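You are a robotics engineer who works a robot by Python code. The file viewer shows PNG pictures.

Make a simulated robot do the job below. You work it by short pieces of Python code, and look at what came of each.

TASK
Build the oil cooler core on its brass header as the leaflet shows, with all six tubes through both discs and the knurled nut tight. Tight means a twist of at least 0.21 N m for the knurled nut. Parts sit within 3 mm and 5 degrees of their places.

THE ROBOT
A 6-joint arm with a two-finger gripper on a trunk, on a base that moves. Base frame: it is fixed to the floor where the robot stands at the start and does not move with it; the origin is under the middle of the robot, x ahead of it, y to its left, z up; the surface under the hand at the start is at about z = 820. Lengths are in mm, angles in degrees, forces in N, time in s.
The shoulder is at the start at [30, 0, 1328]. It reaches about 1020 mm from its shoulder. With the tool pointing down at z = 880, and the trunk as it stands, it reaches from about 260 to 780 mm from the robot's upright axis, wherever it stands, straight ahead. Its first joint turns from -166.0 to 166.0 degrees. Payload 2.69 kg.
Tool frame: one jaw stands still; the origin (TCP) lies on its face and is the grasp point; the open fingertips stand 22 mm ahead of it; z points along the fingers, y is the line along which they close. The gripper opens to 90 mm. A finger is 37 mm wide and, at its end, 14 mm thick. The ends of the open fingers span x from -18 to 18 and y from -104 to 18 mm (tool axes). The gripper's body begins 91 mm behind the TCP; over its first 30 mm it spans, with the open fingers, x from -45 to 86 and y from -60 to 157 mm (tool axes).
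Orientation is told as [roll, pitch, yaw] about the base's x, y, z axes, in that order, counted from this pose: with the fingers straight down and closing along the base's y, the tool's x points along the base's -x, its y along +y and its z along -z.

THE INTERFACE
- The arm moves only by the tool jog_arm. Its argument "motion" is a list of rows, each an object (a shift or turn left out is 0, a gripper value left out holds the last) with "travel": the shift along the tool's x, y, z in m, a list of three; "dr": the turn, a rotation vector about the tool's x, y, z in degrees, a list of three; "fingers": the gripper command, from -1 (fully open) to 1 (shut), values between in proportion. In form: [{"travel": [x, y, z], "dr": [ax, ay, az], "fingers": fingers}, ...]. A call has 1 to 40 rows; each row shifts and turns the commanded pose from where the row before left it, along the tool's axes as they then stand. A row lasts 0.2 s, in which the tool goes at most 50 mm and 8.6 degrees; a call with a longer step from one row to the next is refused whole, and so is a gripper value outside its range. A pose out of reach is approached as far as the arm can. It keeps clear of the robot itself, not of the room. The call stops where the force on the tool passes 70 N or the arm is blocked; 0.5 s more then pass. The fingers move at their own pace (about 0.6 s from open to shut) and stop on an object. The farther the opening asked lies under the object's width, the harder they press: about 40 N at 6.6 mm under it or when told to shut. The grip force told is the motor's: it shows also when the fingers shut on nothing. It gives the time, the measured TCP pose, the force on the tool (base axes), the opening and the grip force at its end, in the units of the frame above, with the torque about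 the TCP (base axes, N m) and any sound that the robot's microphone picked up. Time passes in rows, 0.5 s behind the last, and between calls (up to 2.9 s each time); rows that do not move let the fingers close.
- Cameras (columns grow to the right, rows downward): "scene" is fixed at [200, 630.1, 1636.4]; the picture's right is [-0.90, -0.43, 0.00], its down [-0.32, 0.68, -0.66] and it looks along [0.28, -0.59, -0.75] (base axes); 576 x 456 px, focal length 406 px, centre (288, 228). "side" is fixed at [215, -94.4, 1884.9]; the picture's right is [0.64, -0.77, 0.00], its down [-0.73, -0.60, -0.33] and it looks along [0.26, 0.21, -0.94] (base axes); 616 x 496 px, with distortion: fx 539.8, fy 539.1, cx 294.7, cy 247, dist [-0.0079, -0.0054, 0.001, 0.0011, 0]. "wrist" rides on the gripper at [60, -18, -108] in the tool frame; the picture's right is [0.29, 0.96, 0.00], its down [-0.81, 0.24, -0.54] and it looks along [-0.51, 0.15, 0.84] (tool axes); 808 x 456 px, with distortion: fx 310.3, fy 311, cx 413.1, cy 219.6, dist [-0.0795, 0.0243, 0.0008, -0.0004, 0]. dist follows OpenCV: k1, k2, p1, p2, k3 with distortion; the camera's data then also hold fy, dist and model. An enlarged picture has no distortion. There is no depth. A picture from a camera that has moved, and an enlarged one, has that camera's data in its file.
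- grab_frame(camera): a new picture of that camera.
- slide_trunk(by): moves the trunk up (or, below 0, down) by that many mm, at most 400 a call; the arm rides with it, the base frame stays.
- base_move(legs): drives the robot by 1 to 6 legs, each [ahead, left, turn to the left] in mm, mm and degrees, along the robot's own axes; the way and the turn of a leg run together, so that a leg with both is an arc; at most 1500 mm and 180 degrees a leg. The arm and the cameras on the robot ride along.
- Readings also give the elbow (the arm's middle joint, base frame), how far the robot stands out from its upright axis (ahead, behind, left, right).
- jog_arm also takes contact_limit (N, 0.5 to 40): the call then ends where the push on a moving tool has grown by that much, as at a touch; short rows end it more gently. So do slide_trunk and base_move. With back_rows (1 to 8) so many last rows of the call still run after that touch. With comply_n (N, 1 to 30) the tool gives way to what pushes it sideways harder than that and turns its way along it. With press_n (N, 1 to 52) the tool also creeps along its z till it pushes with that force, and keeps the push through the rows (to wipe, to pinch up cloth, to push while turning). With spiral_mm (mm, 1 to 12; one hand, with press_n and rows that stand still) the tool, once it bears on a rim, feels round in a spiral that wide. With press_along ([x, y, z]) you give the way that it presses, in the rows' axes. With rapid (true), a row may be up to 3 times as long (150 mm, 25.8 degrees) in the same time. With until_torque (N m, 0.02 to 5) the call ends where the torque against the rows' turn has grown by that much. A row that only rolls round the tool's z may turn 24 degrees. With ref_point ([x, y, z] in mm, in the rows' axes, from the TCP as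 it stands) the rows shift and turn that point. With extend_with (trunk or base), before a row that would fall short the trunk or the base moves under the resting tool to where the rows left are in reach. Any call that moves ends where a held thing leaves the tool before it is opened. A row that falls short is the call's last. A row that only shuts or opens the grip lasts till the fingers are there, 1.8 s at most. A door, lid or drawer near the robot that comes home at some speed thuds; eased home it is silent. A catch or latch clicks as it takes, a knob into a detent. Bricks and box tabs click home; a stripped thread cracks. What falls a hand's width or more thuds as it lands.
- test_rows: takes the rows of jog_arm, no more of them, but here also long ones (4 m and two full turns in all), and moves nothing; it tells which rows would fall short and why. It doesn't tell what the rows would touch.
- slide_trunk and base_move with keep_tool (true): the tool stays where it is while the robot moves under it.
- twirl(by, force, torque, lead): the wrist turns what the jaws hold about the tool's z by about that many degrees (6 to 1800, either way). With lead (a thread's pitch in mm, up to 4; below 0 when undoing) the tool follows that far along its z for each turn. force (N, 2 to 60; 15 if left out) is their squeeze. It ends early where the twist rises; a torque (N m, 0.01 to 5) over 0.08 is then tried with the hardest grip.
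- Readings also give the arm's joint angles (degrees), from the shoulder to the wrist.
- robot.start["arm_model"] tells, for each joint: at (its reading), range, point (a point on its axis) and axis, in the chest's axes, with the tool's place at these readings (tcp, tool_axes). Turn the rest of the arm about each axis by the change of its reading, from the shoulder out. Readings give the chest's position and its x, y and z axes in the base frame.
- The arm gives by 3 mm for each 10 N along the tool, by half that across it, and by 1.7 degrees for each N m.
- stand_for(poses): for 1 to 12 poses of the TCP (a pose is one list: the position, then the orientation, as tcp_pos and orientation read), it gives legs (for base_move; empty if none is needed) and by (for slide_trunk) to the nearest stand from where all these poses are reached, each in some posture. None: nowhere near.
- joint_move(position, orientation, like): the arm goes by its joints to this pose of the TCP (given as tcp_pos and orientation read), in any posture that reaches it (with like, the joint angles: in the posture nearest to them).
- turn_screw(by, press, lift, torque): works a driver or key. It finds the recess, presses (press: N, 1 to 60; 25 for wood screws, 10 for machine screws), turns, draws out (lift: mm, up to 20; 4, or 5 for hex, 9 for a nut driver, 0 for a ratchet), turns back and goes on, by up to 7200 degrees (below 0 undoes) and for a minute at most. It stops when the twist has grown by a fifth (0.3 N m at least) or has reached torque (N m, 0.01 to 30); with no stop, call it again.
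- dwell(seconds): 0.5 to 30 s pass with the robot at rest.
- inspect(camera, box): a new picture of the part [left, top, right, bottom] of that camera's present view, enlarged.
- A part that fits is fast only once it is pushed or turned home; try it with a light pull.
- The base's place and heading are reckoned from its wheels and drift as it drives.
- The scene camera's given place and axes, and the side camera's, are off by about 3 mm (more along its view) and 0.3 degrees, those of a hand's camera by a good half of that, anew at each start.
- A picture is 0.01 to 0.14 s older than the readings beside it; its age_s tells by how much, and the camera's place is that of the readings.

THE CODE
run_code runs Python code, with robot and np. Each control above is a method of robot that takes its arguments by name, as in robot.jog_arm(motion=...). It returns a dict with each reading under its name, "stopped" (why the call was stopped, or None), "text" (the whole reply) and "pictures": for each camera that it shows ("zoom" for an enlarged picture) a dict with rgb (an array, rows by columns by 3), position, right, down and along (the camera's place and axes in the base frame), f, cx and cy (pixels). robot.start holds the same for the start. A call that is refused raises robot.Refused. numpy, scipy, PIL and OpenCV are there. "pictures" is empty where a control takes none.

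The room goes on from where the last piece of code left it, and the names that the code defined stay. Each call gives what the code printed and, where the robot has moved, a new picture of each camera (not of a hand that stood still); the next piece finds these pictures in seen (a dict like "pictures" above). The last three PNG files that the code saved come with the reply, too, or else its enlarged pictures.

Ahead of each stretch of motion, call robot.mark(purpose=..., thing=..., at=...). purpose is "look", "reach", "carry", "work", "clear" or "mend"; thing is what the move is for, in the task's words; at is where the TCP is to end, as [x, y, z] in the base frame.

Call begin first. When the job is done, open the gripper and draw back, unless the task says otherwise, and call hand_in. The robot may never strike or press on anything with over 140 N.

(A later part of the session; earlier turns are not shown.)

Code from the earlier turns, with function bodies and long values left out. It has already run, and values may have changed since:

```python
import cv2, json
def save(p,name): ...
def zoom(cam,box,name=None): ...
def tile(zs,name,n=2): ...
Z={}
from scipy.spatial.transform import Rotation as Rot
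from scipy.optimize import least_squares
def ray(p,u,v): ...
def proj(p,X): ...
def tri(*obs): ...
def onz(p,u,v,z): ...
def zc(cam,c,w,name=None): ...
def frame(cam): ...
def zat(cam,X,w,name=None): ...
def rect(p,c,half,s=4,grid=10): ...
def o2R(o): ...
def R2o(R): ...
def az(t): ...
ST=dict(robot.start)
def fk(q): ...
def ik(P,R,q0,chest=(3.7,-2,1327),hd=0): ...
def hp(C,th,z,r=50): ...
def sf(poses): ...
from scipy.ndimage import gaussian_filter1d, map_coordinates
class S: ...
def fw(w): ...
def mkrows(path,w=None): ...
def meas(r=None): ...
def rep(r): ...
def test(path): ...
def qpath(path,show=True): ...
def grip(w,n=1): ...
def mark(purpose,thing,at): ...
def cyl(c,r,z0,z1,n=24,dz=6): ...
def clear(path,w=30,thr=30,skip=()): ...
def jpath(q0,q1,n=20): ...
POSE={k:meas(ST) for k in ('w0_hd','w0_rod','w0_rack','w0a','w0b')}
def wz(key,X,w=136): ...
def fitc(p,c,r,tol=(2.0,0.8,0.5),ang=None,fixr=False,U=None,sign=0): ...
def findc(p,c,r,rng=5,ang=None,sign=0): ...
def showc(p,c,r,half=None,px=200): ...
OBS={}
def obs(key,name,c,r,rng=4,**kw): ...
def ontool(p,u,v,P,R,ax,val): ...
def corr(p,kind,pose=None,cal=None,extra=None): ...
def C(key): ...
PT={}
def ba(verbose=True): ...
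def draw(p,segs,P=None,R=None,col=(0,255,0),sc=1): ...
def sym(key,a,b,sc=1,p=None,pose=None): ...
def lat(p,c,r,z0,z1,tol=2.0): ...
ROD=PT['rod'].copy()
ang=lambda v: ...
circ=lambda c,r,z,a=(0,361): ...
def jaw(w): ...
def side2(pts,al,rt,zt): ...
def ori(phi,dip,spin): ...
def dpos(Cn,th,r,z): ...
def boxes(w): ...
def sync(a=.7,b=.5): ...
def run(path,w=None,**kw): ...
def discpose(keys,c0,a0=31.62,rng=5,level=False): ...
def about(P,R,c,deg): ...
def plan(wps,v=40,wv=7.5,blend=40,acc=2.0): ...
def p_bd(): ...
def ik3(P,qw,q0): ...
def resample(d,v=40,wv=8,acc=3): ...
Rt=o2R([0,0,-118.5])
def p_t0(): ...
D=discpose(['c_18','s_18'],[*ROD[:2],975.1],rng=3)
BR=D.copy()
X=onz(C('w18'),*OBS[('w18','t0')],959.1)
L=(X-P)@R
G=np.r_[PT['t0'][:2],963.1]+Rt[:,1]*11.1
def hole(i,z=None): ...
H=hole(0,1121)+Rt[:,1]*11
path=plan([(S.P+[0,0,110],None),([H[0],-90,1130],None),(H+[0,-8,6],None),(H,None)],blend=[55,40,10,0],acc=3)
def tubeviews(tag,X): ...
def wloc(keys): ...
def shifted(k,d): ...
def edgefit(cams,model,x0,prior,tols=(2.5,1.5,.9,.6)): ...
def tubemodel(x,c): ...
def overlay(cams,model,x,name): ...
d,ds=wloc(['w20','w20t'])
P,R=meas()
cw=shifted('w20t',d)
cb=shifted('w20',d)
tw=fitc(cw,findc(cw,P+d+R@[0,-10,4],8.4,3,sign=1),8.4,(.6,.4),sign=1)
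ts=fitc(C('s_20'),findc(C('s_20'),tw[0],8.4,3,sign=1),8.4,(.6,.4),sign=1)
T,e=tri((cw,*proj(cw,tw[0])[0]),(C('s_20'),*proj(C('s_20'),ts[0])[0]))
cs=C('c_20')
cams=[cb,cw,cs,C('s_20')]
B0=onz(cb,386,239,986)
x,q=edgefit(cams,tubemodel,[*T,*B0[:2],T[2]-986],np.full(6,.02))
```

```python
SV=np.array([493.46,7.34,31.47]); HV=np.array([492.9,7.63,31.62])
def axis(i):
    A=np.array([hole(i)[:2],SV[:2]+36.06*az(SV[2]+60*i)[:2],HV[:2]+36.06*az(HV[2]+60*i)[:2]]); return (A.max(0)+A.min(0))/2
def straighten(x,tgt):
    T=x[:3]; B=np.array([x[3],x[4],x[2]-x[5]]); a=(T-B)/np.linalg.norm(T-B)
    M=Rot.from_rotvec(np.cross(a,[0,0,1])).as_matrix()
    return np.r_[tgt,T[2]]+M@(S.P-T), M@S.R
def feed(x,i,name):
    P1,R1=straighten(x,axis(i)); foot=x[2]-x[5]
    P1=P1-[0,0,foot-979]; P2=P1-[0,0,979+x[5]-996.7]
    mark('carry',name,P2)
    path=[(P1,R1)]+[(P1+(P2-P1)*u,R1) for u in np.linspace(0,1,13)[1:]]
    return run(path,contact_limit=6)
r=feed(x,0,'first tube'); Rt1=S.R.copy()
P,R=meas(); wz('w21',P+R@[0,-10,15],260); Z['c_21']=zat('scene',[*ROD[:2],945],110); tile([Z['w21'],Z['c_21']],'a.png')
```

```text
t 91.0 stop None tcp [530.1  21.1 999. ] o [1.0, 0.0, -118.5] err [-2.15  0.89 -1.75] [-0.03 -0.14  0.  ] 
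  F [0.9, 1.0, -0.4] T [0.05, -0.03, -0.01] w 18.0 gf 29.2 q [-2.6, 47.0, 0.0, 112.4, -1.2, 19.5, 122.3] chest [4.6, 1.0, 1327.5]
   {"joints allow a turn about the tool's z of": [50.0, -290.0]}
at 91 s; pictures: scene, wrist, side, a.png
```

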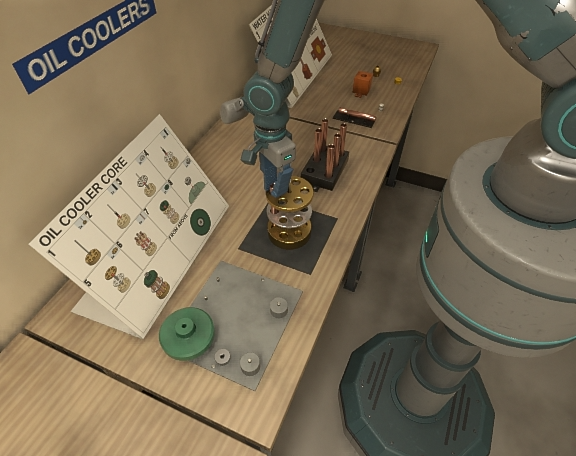

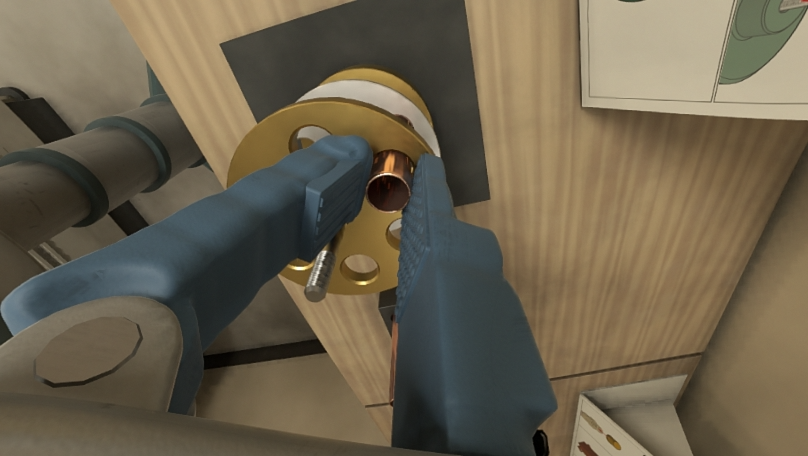

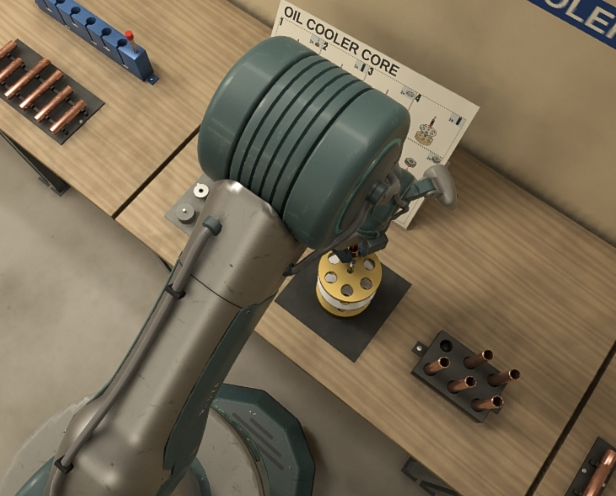

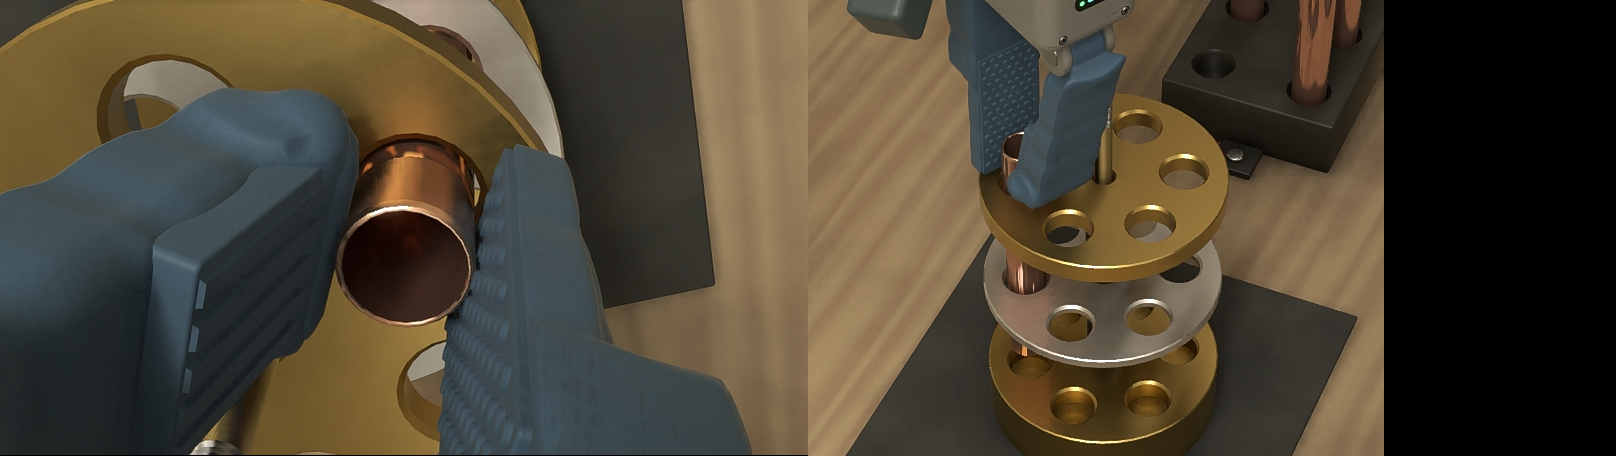

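```python
mark('clear','first tube',S.P+[0,0,60])
grip(29)
def seatviews(tag,i):
    wz('w'+tag,hole(i),200); wz('w'+tag+'b',BR[:3],330); Z['c_'+tag]=zat('scene',[*ROD[:2],925],110); tile([Z['w'+tag],Z['c_'+tag]],'b.png')
seatviews('22',0)
d,ds=wloc(['w22','w22b']); print(d,ds,'true',meas()[0]+d-S.P)
```

```text
t 91.5 stop None tcp [529.7  21.5 998.7] o [1.0, 0.1, -118.5] err [-2.55  1.29 -2.05] [ 0.06 -0.19  0.  ] 
  F [-0.3, -0.4, -0.2] T [-0.01, -0.02, -0.01] w 29.1 gf 0.0 q [-2.6, 47.0, 0.0, 112.4, -1.1, 19.5, 122.3] chest [4.3, 0.8, 1327.6]
   {'mean force': [0.4, 0.21, -0.13], "joints allow a turn about the tool's z of": [50.0, -290.0]}
[1.24 0.11 0.  ] [[-2.4   1.74  0.  ]
 [ 1.49 -0.49  0.  ]
 [ 1.24  0.11  0.  ]] true [-1.31  1.4  -2.05]
at 92 s; pictures: scene, wrist, side, b.png
```

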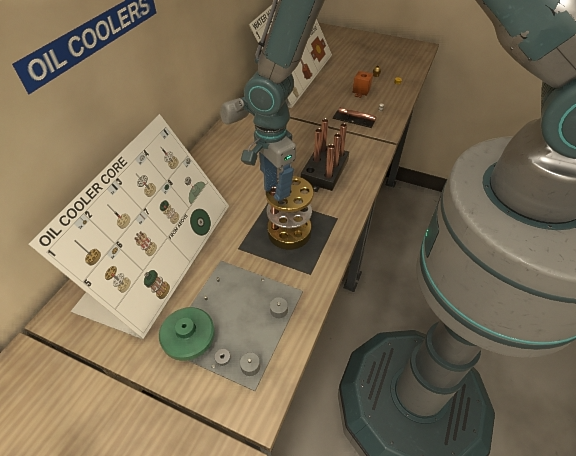

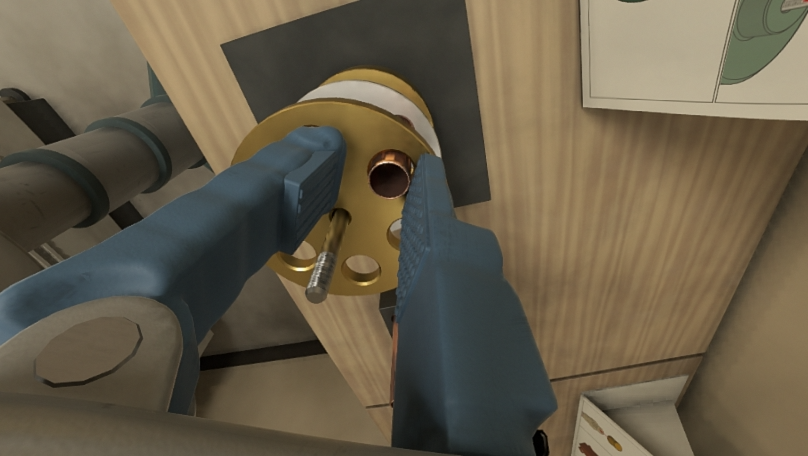

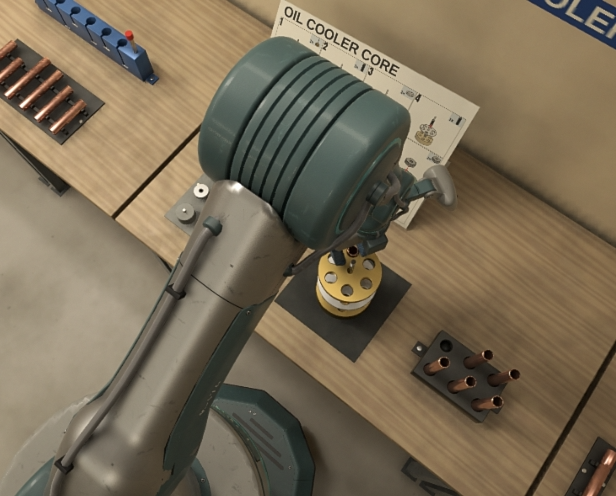

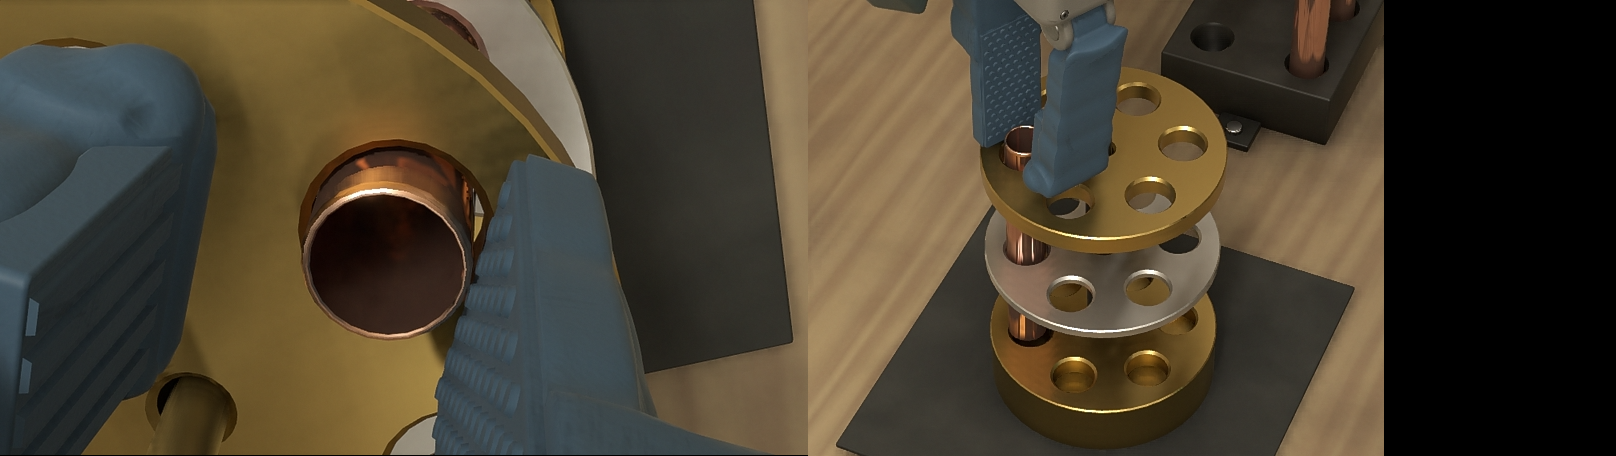

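```python
wz('w22',hole(0),200); Z['s_22']=zat('side',hole(0),60); Z['c_22f']=zat('scene',hole(0,865),45); Z['c_22t']=zat('scene',hole(0,950),70)
tile([Z['w22'],Z['s_22'],Z['c_22f'],Z['c_22t']],'a.png')
cw=shifted('w22',np.array([1.3,-.2,0])); 
tw=fitc(cw,findc(cw,hole(0,984),8.4,3,sign=1),8.4,(.6,.4),sign=1); ts=fitc(C('s_22'),findc(C('s_22'),tw[0],8.4,3,sign=1),8.4,(.6,.4),sign=1); tc=fitc(C('c_22t'),findc(C('c_22t'),tw[0],8.4,3,sign=1),8.4,(.6,.4),sign=1); print(tw,ts,tc)
print(tri((C('c_22t'),*proj(C('c_22t'),tc[0])[0]),(C('s_22'),*proj(C('s_22'),ts[0])[0])),hole(0),axis(0))
print(lat(C('c_22f'),np.r_[axis(0),0],9.47,857,868,2.5),lat(C('c_22t'),np.r_[axis(0),0],9.47,915,932,2.5))
```

```text
(array([523.29,  26.45, 984.  ]), np.float64(8.413712407561732), 0.9666666666666667) (array([522.61,  26.32, 984.  ]), np.float64(8.44923062398629), 0.8888888888888888) (array([522.55,  26.44, 984.  ]), np.float64(8.359217464618654), 0.8111111111111111)
(array([522.58,  26.37, 983.91]), [0.01, 0.01]) [523.24  26.73 975.28] [523.73  26.45]
(array([0.88, 0.47]), 0.36499999999998156, 9.485000000000001, 3.2871792824803667) (array([0.88, 0.47]), 0.7399999999999789, 9.185000000000002, -0.1685169985678876)
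at 92 s; pictures: a.png
```

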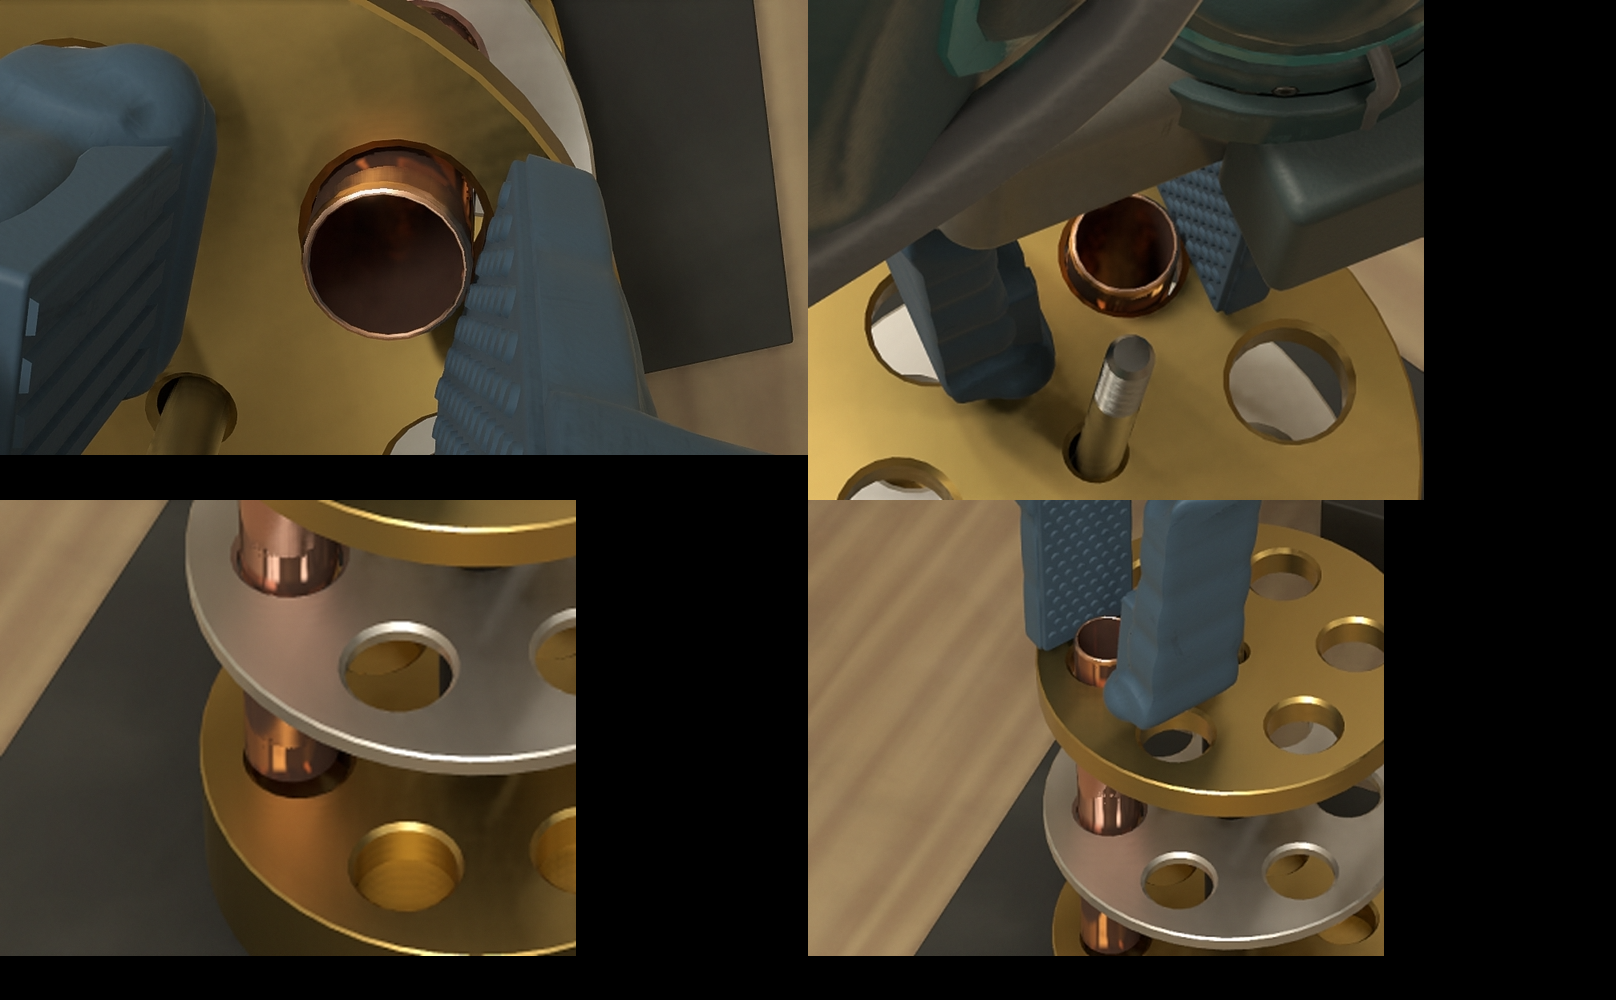

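```python
p=C('c_22f'); h0=np.r_[HV[:2]+36.06*az(HV[2])[:2],854.1]
print('socket',h0,fitc(p,h0,11.4,(1,.5),ang=(60,200),fixr=True))
f=findc(p,h0,9.3,4,ang=(50,190),sign=-1); print(f-h0, fitc(p,f,9.3,(.6,.4),ang=(50,190),fixr=True,sign=-1))
im=rect(p,h0,20,14,5); 
im2=rect(C('c_22t'),np.r_[SV[:2]+36.06*az(SV[2])[:2],912.4],20,14,5)
tile([im,im2],'a.png')
Z['c_22']=zat('scene',[*ROD[:2],915],92)
for z,V in ((975.28,BR[[0,1,5]]),(912.37,SV),(854.1,HV)):
    print(z,[(lambda X:fitc(C('c_22'),X,11.4,(1.2,.6,.4),fixr=True)[0]-X)(np.r_[V[:2],z]+36.06*az(V[2]+60*i)) for i in (1,2)])
```

```text
socket [523.61  26.54 854.1 ] (array([523.58,  26.44, 854.1 ]), np.float64(11.4), 0.9787234042553191)
[ 2.33 -1.5   0.  ] (array([525.97,  25.1 , 854.1 ]), np.float64(9.3), 1.0)
975.28 [array([0.81, 0.08, 0.  ]), array([0.37, 0.84, 0.  ])]
912.37 [array([0.24, 0.01, 0.  ]), array([0.07, 0.33, 0.  ])]
854.1 [array([ 0.07, -0.12,  0.  ]), array([ 0.11, -0.01,  0.  ])]
at 92 s; pictures: a.png
```

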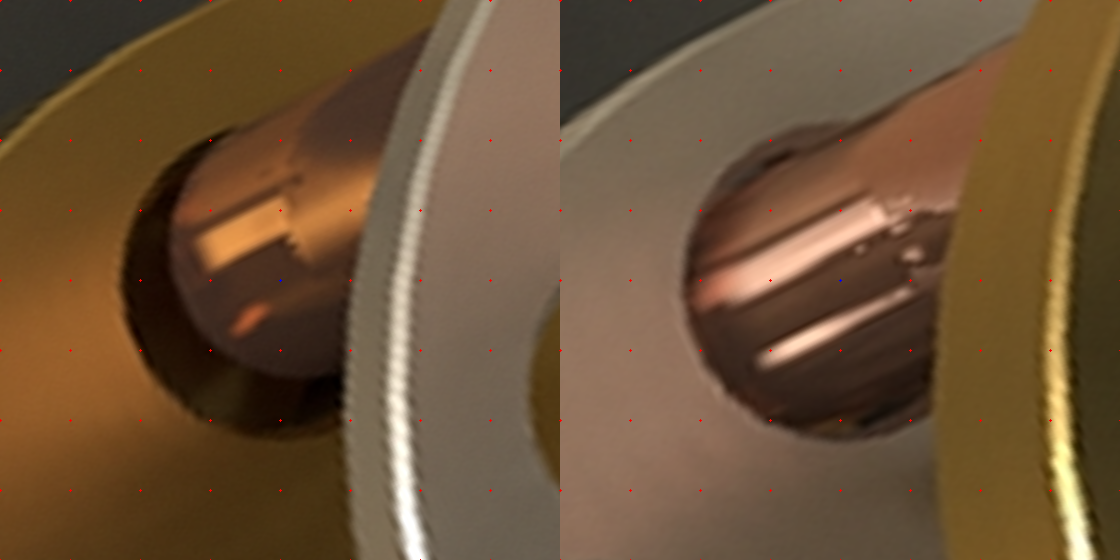

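```python
Z['s_22b']=zat('side',BR[:3],96); Z['c_22b']=zat('scene',BR[:3],92)
BR=discpose(['s_22b','c_22b'],BR[:3],BR[5],rng=2.5)
print('before release'); discpose(['c_21'],BR[:3],BR[5],rng=2.5,level=True)
print('at hover'); discpose(['c_20','s_20'],BR[:3],BR[5],rng=2.5,level=True)
p=C('c_21'); 
for z in (865.5,):
    f=findc(p,np.r_[h0[:2],z],9.3,4,ang=(50,190)); print(z,f-h0)
tile([rect(p,np.r_[h0[:2],865.5],20,14,5),rect(p,np.r_[h0[:2],995.5],20,14,5)],'a.png')
for k in ('w19','w20t','w21'):
    P,R=POSE[k]; U=R[:,:2].T; c=fitc(C(k),P+R@[-.4,-10,3.3],8.42,(1,.6,.4),sign=1,U=U); print(k,(c[0]-P)@R,c[1:])
d,ds=wloc(['w22','w22b']); print(d,ds,'true',meas()[0]+d-S.P)
P,R=meas(); print('top now in tool',(fitc(C('w22'),hole(0,984)-d,8.4,(1.5,.6,.4),sign=1)[0]-P)@R)
```

```text
[('s_22b', 0), ('s_22b', 1), ('s_22b', 2), ('s_22b', 3), ('s_22b', 4), ('s_22b', 5), ('s_22b', 6), ('c_22b', 0), ('c_22b', 1), ('c_22b', 2), ('c_22b', 3), ('c_22b', 4), ('c_22b', 6)] 
 centre [492.39   8.17 975.26] off [-0.43  0.52] tilt [-0.01 -0.01] angle 29.89 res 0.37
before release
[('c_21', 0), ('c_21', 1), ('c_21', 2), ('c_21', 3), ('c_21', 4), ('c_21', 6)] 
 centre [493.16   6.56 973.68] off [ 0.34 -1.08] tilt [ 0. -0.] angle 29.34 res 0.1
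at hover
[('c_20', 0), ('c_20', 1), ('c_20', 2), ('c_20', 3), ('c_20', 4), ('c_20', 5), ('c_20', 6), ('s_20', 1), ('s_20', 2), ('s_20', 5), ('s_20', 6)] 
 centre [492.41   8.09 975.27] off [-0.41  0.45] tilt [ 0. -0.] angle 31.15 res 0.08
865.5 [ 0.83 -1.5  11.4 ]
w19 [-0.17 -9.91  3.3 ] (np.float64(8.451507485832984), 1.0)
w20t [-0.47 -9.86  3.3 ] (np.float64(8.481171812246284), 1.0)
w21 [ 0.44 -8.95  3.3 ] (np.float64(8.417810736273182), 1.0)
[ 0.61 -0.43  0.  ] [[-2.65 -0.64  0.  ]
 [ 0.5  -0.35  0.  ]
 [ 0.72 -0.38  0.  ]
 [ 0.87 -0.48  0.  ]] true [-1.93  0.85 -2.05]
top now in tool [ 0.82 -9.49 14.54]
at 92 s; pictures: a.png
```

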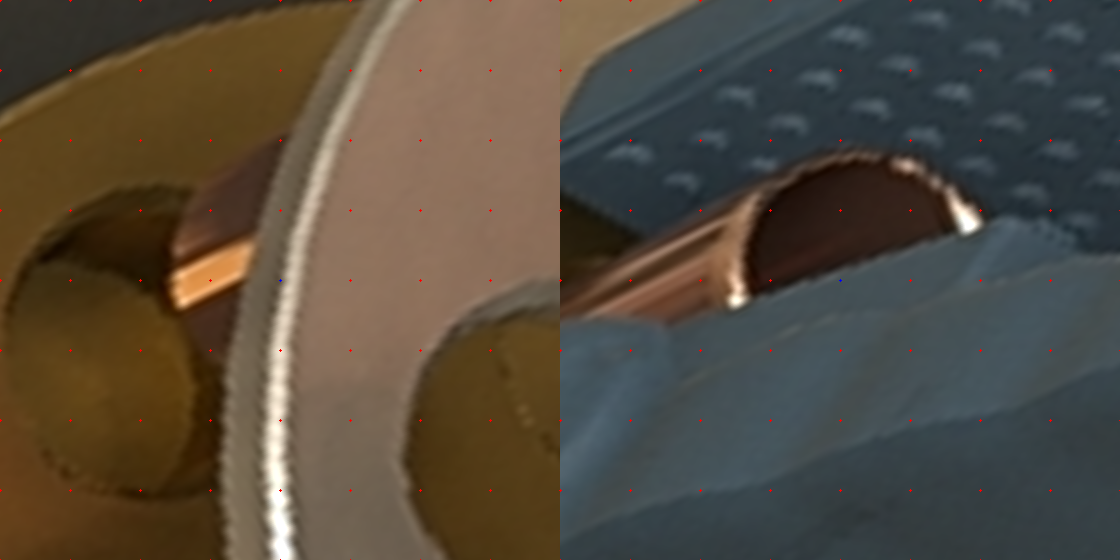

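```python
_p=ST['pictures']['wrist']; _P,_R=meas(ST)
camR=lambda p:np.stack([p['right'],p['down'],p['along']],1)
CT=(np.array(_p['position'])-_P)@_R; CR=_R.T@camR(_p)
def picpose(p):
    R=Rot.from_matrix(camR(p)@CR.T).as_matrix(); return np.array(p['position'])-R@CT,R
def wz(key,X,w=136):
    Z[key]=zat('wrist',X,w); POSE[key]=picpose(Z[key]); return Z[key]
for k in ('w19','w20t','w21','w22'): print(k,picpose(Z[k])[0]-POSE[k][0],R2o(picpose(Z[k])[1]))
y=az(-28.5)
mark('mend','first tube',S.P+y*4.2)
r=run([(S.P+y*u,S.R) for u in (.7,1.4,2.1,2.8,3.5,4.2)],20.5)
seatviews('23',0)
```

```text
w19 [-0.24 -1.43 -1.28] [   0.01    0.27 -118.45]
w20t [-0.31 -1.6  -1.02] [   0.08    0.14 -118.51]
w21 [ 0.88 -1.55 -1.5 ] [   1.11    0.27 -118.49]
w22 [ 0.89 -1.49 -1.52] [   1.07    0.28 -118.52]
t 93.3 stop None tcp [ 535.4   19.7 1000.8] o [0.9, 0.0, -118.5] err [-0.54  1.49  0.05] [ 0.02 -0.06  0.  ] 
  F [0.1, -0.1, 0.0] T [-0.01, 0.0, 0.02] w 20.0 gf 0.0 q [-2.3, 47.2, 0.0, 111.5, -1.1, 20.3, 122.0] chest [4.3, 0.8, 1327.5]
   {"joints allow a turn about the tool's z of": [50.0, -290.0]}
at 93 s; pictures: scene, wrist, side, b.png
```

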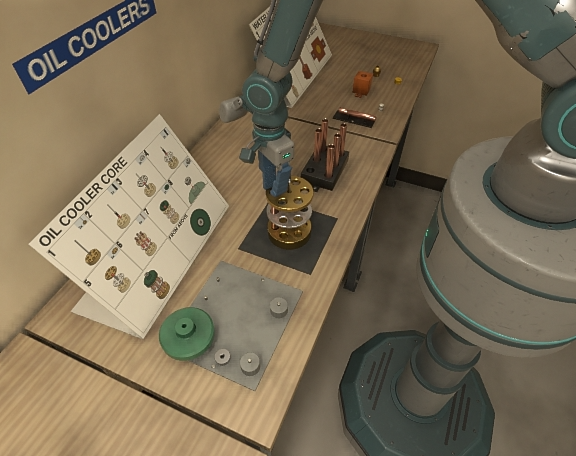

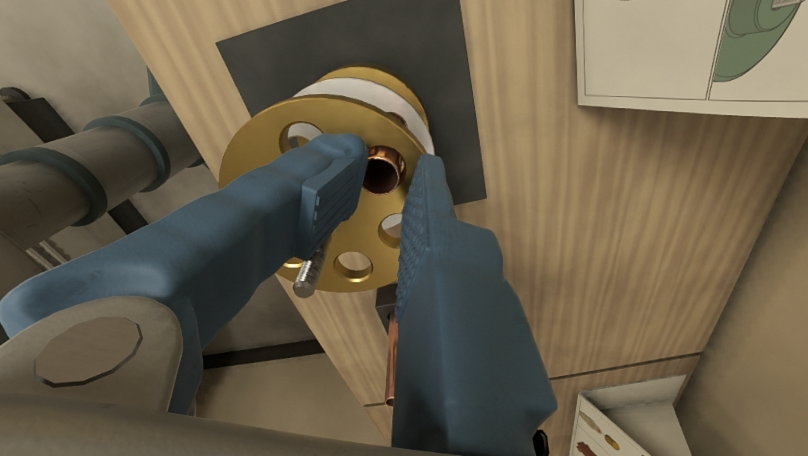

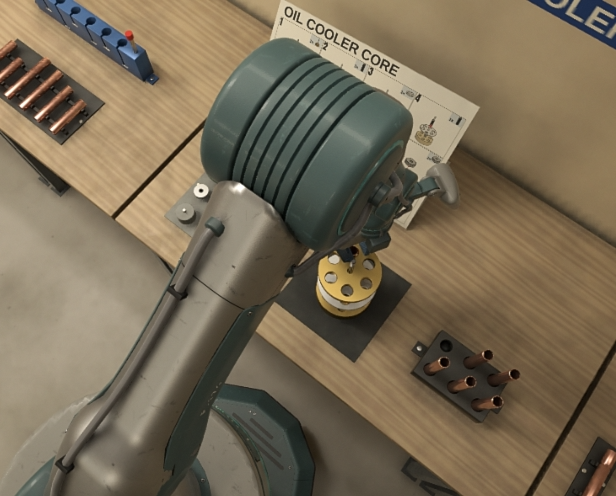

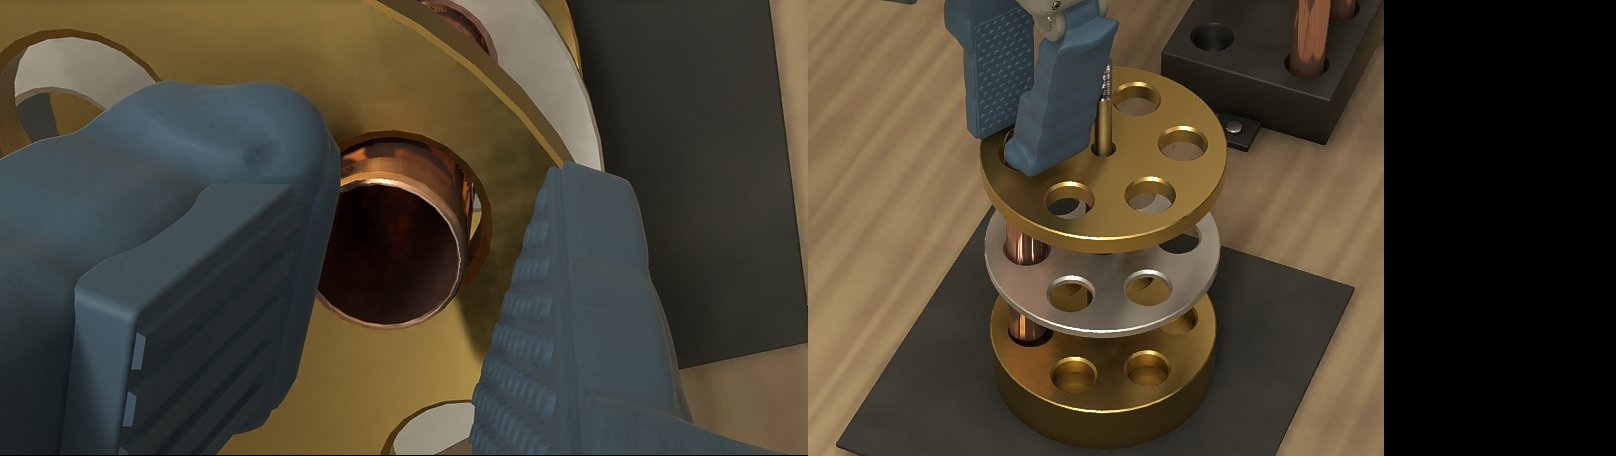

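```python
# reading vs. picture pose
ks=[k for k in POSE if k not in ('w23','w23b')]; seenp={}
for k in ks: seenp[tuple(POSE[k][0])]=k
A=np.vstack([np.c_[np.eye(3),picpose(Z[k])[1]] for k in seenp.values()]); b=np.concatenate([Z[k]['position']-POSE[k][0] for k in seenp.values()])
sol=np.linalg.lstsq(A,b,rcond=None)[0]; print(sol,CT); print(dict(zip(seenp.values(),(b-A@sol).reshape(-1,3))))
Z['s_23']=zat('side',hole(0),60); Z['c_23t']=zat('scene',hole(0,985),45)
P,R=meas(); d,ds=wloc(['w23','w23b']); print(d,ds,POSE['w23'][0]+d,P)
Pt=POSE['w23'][0]+d
segs=[[(x,-1,z) for x in (-17,17)] for z in (22,18,14,10)]+[[(17,y,z) for y in (-21,-37)] for z in (22,18,14,10)]+[[(x,-33,z) for x in (-17,17)] for z in (22,18,14)]
tile([draw(C('c_23t'),segs,Pt,R,sc=1.6),draw(C('s_23'),segs,Pt,R,sc=1.6)],'a.png')
```

```text
[   0.07   -0.27    0.44   60.11  -17.94 -108.39] [  60.59  -18.5  -110.59]
{'w0b': array([-0.54, -0.29,  1.77]), 'w1_cp': array([-0.07,  2.03,  0.01]), 'w2_cap': array([-0.18, -1.04,  0.06]), 'w3_sp': array([ 1.38,  0.08, -0.03]), 'w4_sd': array([1.28, 0.27, 0.8 ]), 'w5_f': array([-1.05, -0.39, -0.43]), 'w6': array([-0.79, -1.06,  0.17]), 'w7': array([-0.84, -0.05, -1.01]), 'w8': array([ 1.39, -0.19,  0.73]), 'w9_f': array([-0.94, -1.34,  0.06]), 'w10_f': array([ 1.22, -0.31, -0.39]), 'w11': array([-0.38, -0.04, -0.77]), 'w12_nut': array([-0.72, -0.06,  0.72]), 'w13': array([-0.89,  0.32, -0.22]), 'w14': array([ 0.77,  1.69, -0.21]), 'w15': array([-0.86,  0.21, -0.47]), 'w16': array([ 0.06, -0.02, -0.9 ]), 'w17': array([1.53, 1.39, 0.2 ]), 'w18c': array([ 0.38,  0.64, -0.47]), 'w19a': array([-0.58,  0.41, -1.34]), 'w19': array([-0.57, -0.49,  0.49]), 'w20t': array([-0.64, -0.65,  0.74]), 'w21': array([ 0.51, -0.58,  0.26]), 'w22b': array([ 0.52, -0.52,  0.24])}
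[ 0.66 -0.44  0.  ] [[ 2.81  0.06  0.  ]
 [ 2.93 -0.01  0.  ]
 [ 0.67 -0.08  0.  ]
 [ 0.16 -0.82  0.  ]
 [ 0.55 -0.8   0.  ]
 [ 0.64 -0.87  0.  ]] [536.02  18.32 999.29] [ 535.4   19.7 1000.8]
at 93 s; pictures: a.png
```

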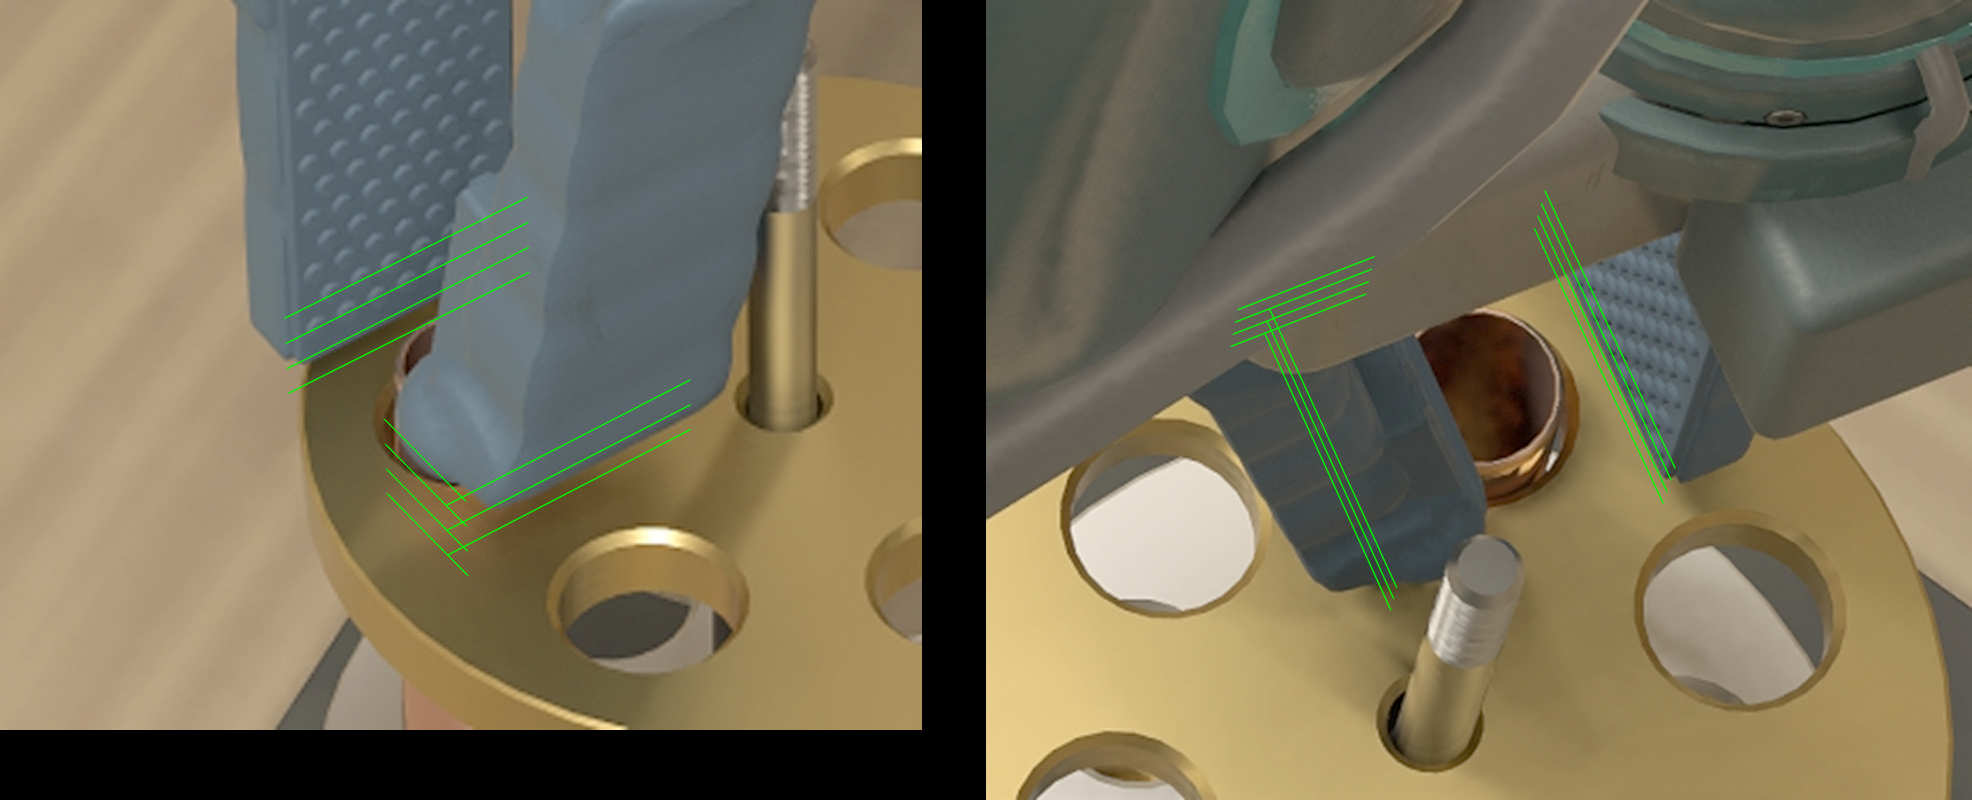

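```python
CT=np.array([60.05,-17.95,-108.3])
def true():
    return picpose(frame('wrist'))
print(true()[0],R2o(true()[1]),S.P,R2o(S.R))
P1=S.P-y*1.0-[0,0,4.5]
mark('mend','first tube',P1)
r=run([(S.P-y*.5,S.R),(S.P-y*1.0-[0,0,1],S.R),(P1,S.R),(P1,S.R),(P1,S.R),(P1,S.R)],lambda i,n:[26,26,26,26,23,20][i])
seatviews('24',0); print(true()[0]-S.P)
```

```text
[ 535.1    19.51 1001.57] [   1.04    0.16 -118.59] [ 535.94   18.21 1000.75] [   0.86   -0.04 -118.5 ]
t 95.2 stop None tcp [534.9  18.1 996.8] o [0.7, 0.0, -118.6] err [-0.16 -0.59  0.55] [ 0.11  0.12 -0.1 ] 
  F [-0.1, 0.6, 2.4] T [0.03, 0.06, -0.01] w 20.0 gf 0.2 q [-2.3, 47.7, 0.0, 111.3, -1.1, 20.2, 121.9] chest [4.1, 0.8, 1327.6]
   {'mean force': [-0.15, 0.35, 0.76], "joints allow a turn about the tool's z of": [50.0, -290.0]}
[-0.71 -0.53  0.05]
at 95 s; pictures: scene, wrist, side, b.png
```

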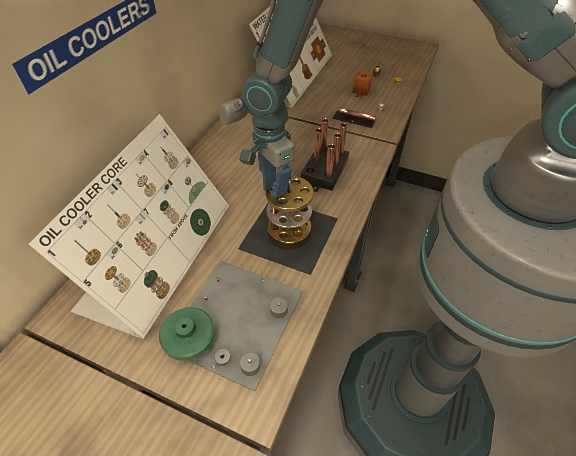

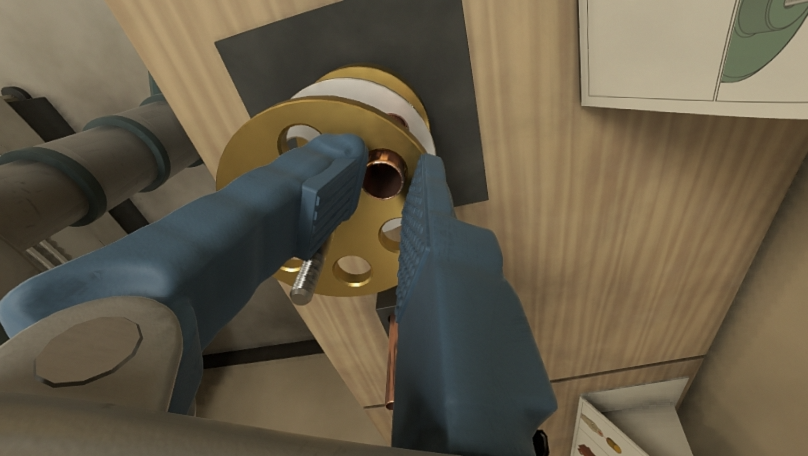

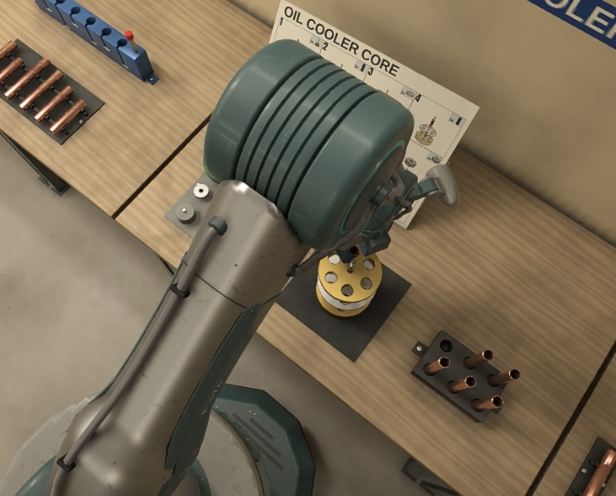

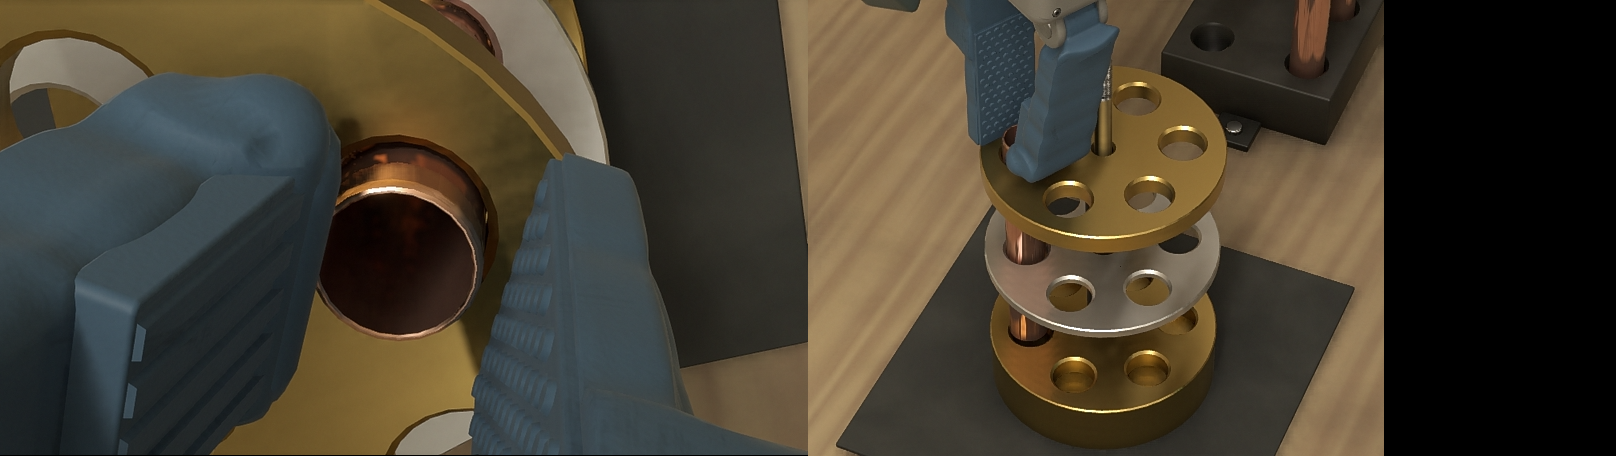

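```python
def state(tag,i):
    global BR,SV
    Z['s_'+tag]=zat('side',BR[:3],96); Z['c_'+tag+'b']=zat('scene',BR[:3],92); Z['c_'+tag+'m']=zat('scene',[*ROD[:2],890],92); Z['c_'+tag+'f']=zat('scene',hole(i,870),45)
    BR=discpose(['s_'+tag,'c_'+tag+'b'],BR[:3],BR[5],rng=2.5,level=True)
    for z,V in ((912.37,SV),(854.1,HV)):
        print(z,[(lambda X:(lambda c:(j,c[0][:2]-X[:2],round(c[2],2)))(fitc(C('c_'+tag+'m'),X,11.4,(1.2,.6,.4),fixr=True)))(np.r_[V[:2],z]+36.06*az(V[2]+60*j)) for j in (1,2)])
state('24',0)
p=C('c_24f'); f=findc(p,h0,9.3,4,ang=(50,190),sign=-1); print('foot',fitc(p,f,9.3,(.6,.4),ang=(50,190),fixr=True,sign=-1)[0]-h0)
d,ds=wloc(['w24','w24b']); print(d,ds)
cw=shifted('w24',d); tw=fitc(cw,findc(cw,hole(0,983.9),8.4,3,sign=1),8.4,(.6,.4),sign=1); print('top',tw,tw[0]-h0,(tw[0]-d-POSE['w24'][0])@POSE['w24'][1],'hole',hole(0)-h0)
tile([Z['c_24f'],Z['s_24']],'a.png')
```

```text
[('s_24', 1), ('s_24', 2), ('s_24', 3), ('s_24', 4), ('s_24', 5), ('s_24', 6), ('c_24b', 0), ('c_24b', 1), ('c_24b', 2), ('c_24b', 3), ('c_24b', 4), ('c_24b', 6)] 
 centre [492.62   7.87 975.27] off [-0.2   0.23] tilt [0. 0.] angle 29.62 res 0.15
912.37 [(1, array([ 0.47, -0.14]), 0.91), (2, array([0.23, 0.33]), 0.96)]
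854.1 [(1, array([ 0.07, -0.05]), 0.94), (2, array([0.05, 0.09]), 0.96)]
foot [ 1.72 -1.25  0.  ]
[0.69 0.22 0.  ] [[ 1.61  1.03  0.  ]
 [-0.23 -0.59  0.  ]]
top (array([524.23,  26.02, 983.9 ]), np.float64(8.363825769727503), 0.8666666666666667) [  0.62  -0.51 129.8 ] [  1.54 -13.31  12.23] hole [  0.37  -0.84 121.17]
at 95 s; pictures: a.png
```

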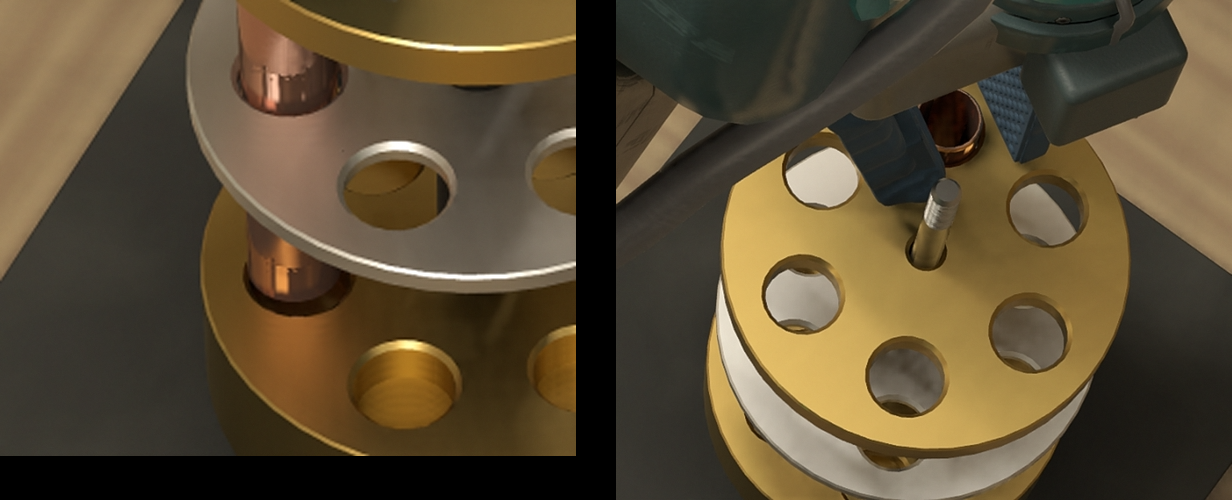

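```python
P1=S.P-y*3.2-[0,0,.3]
mark('mend','first tube',P1+[0,0,1.3])
pp=[S.P-y*1.6,P1,P1,P1,P1,P1,P1+[0,0,1.3]]
r=run([(p,S.R) for p in pp],lambda i,n:[20,20,14,14,14,14,14][i])
seatviews('25',0); print(true()[0]-S.P)
state('25',0)
p=C('c_25f'); f=findc(p,h0+[0,0,1],9.3,4,ang=(50,190),sign=-1); print('foot',fitc(p,f,9.3,(.6,.4),ang=(50,190),fixr=True,sign=-1)[0]-h0)
tile([Z['c_25f'],Z['s_25']],'a.png')
```

```text
t 97.2 stop None tcp [530.5  20.2 996.9] o [0.6, 0.0, -118.6] err [-1.75 -0.01 -0.35] [ 0.16  0.21 -0.1 ] 
  F [-1.0, 1.1, 1.5] T [-0.03, 0.04, 0.02] w 13.5 gf 0.0 q [-2.5, 47.5, 0.0, 111.8, -0.9, 20.1, 121.9] chest [4.2, 0.8, 1327.5]
   {"joints allow a turn about the tool's z of": [50.0, -290.0]}
[-0.91  1.13  0.55]
[('s_25', 1), ('s_25', 2), ('s_25', 3), ('s_25', 4), ('s_25', 5), ('s_25', 6), ('c_25b', 1), ('c_25b', 2), ('c_25b', 3), ('c_25b', 4), ('c_25b', 6)] 
 centre [492.64   8.02 975.27] off [-0.18  0.37] tilt [ 0. -0.] angle 28.98 res 0.14
912.37 [(1, array([0.7, 0. ]), 0.93), (2, array([0.33, 0.67]), 0.97)]
854.1 [(1, array([ 0.05, -0.04]), 0.98), (2, array([0.05, 0.09]), 0.98)]
foot [ 1.34 -0.51  1.  ]
at 97 s; pictures: scene, wrist, side, b.png, a.png
```

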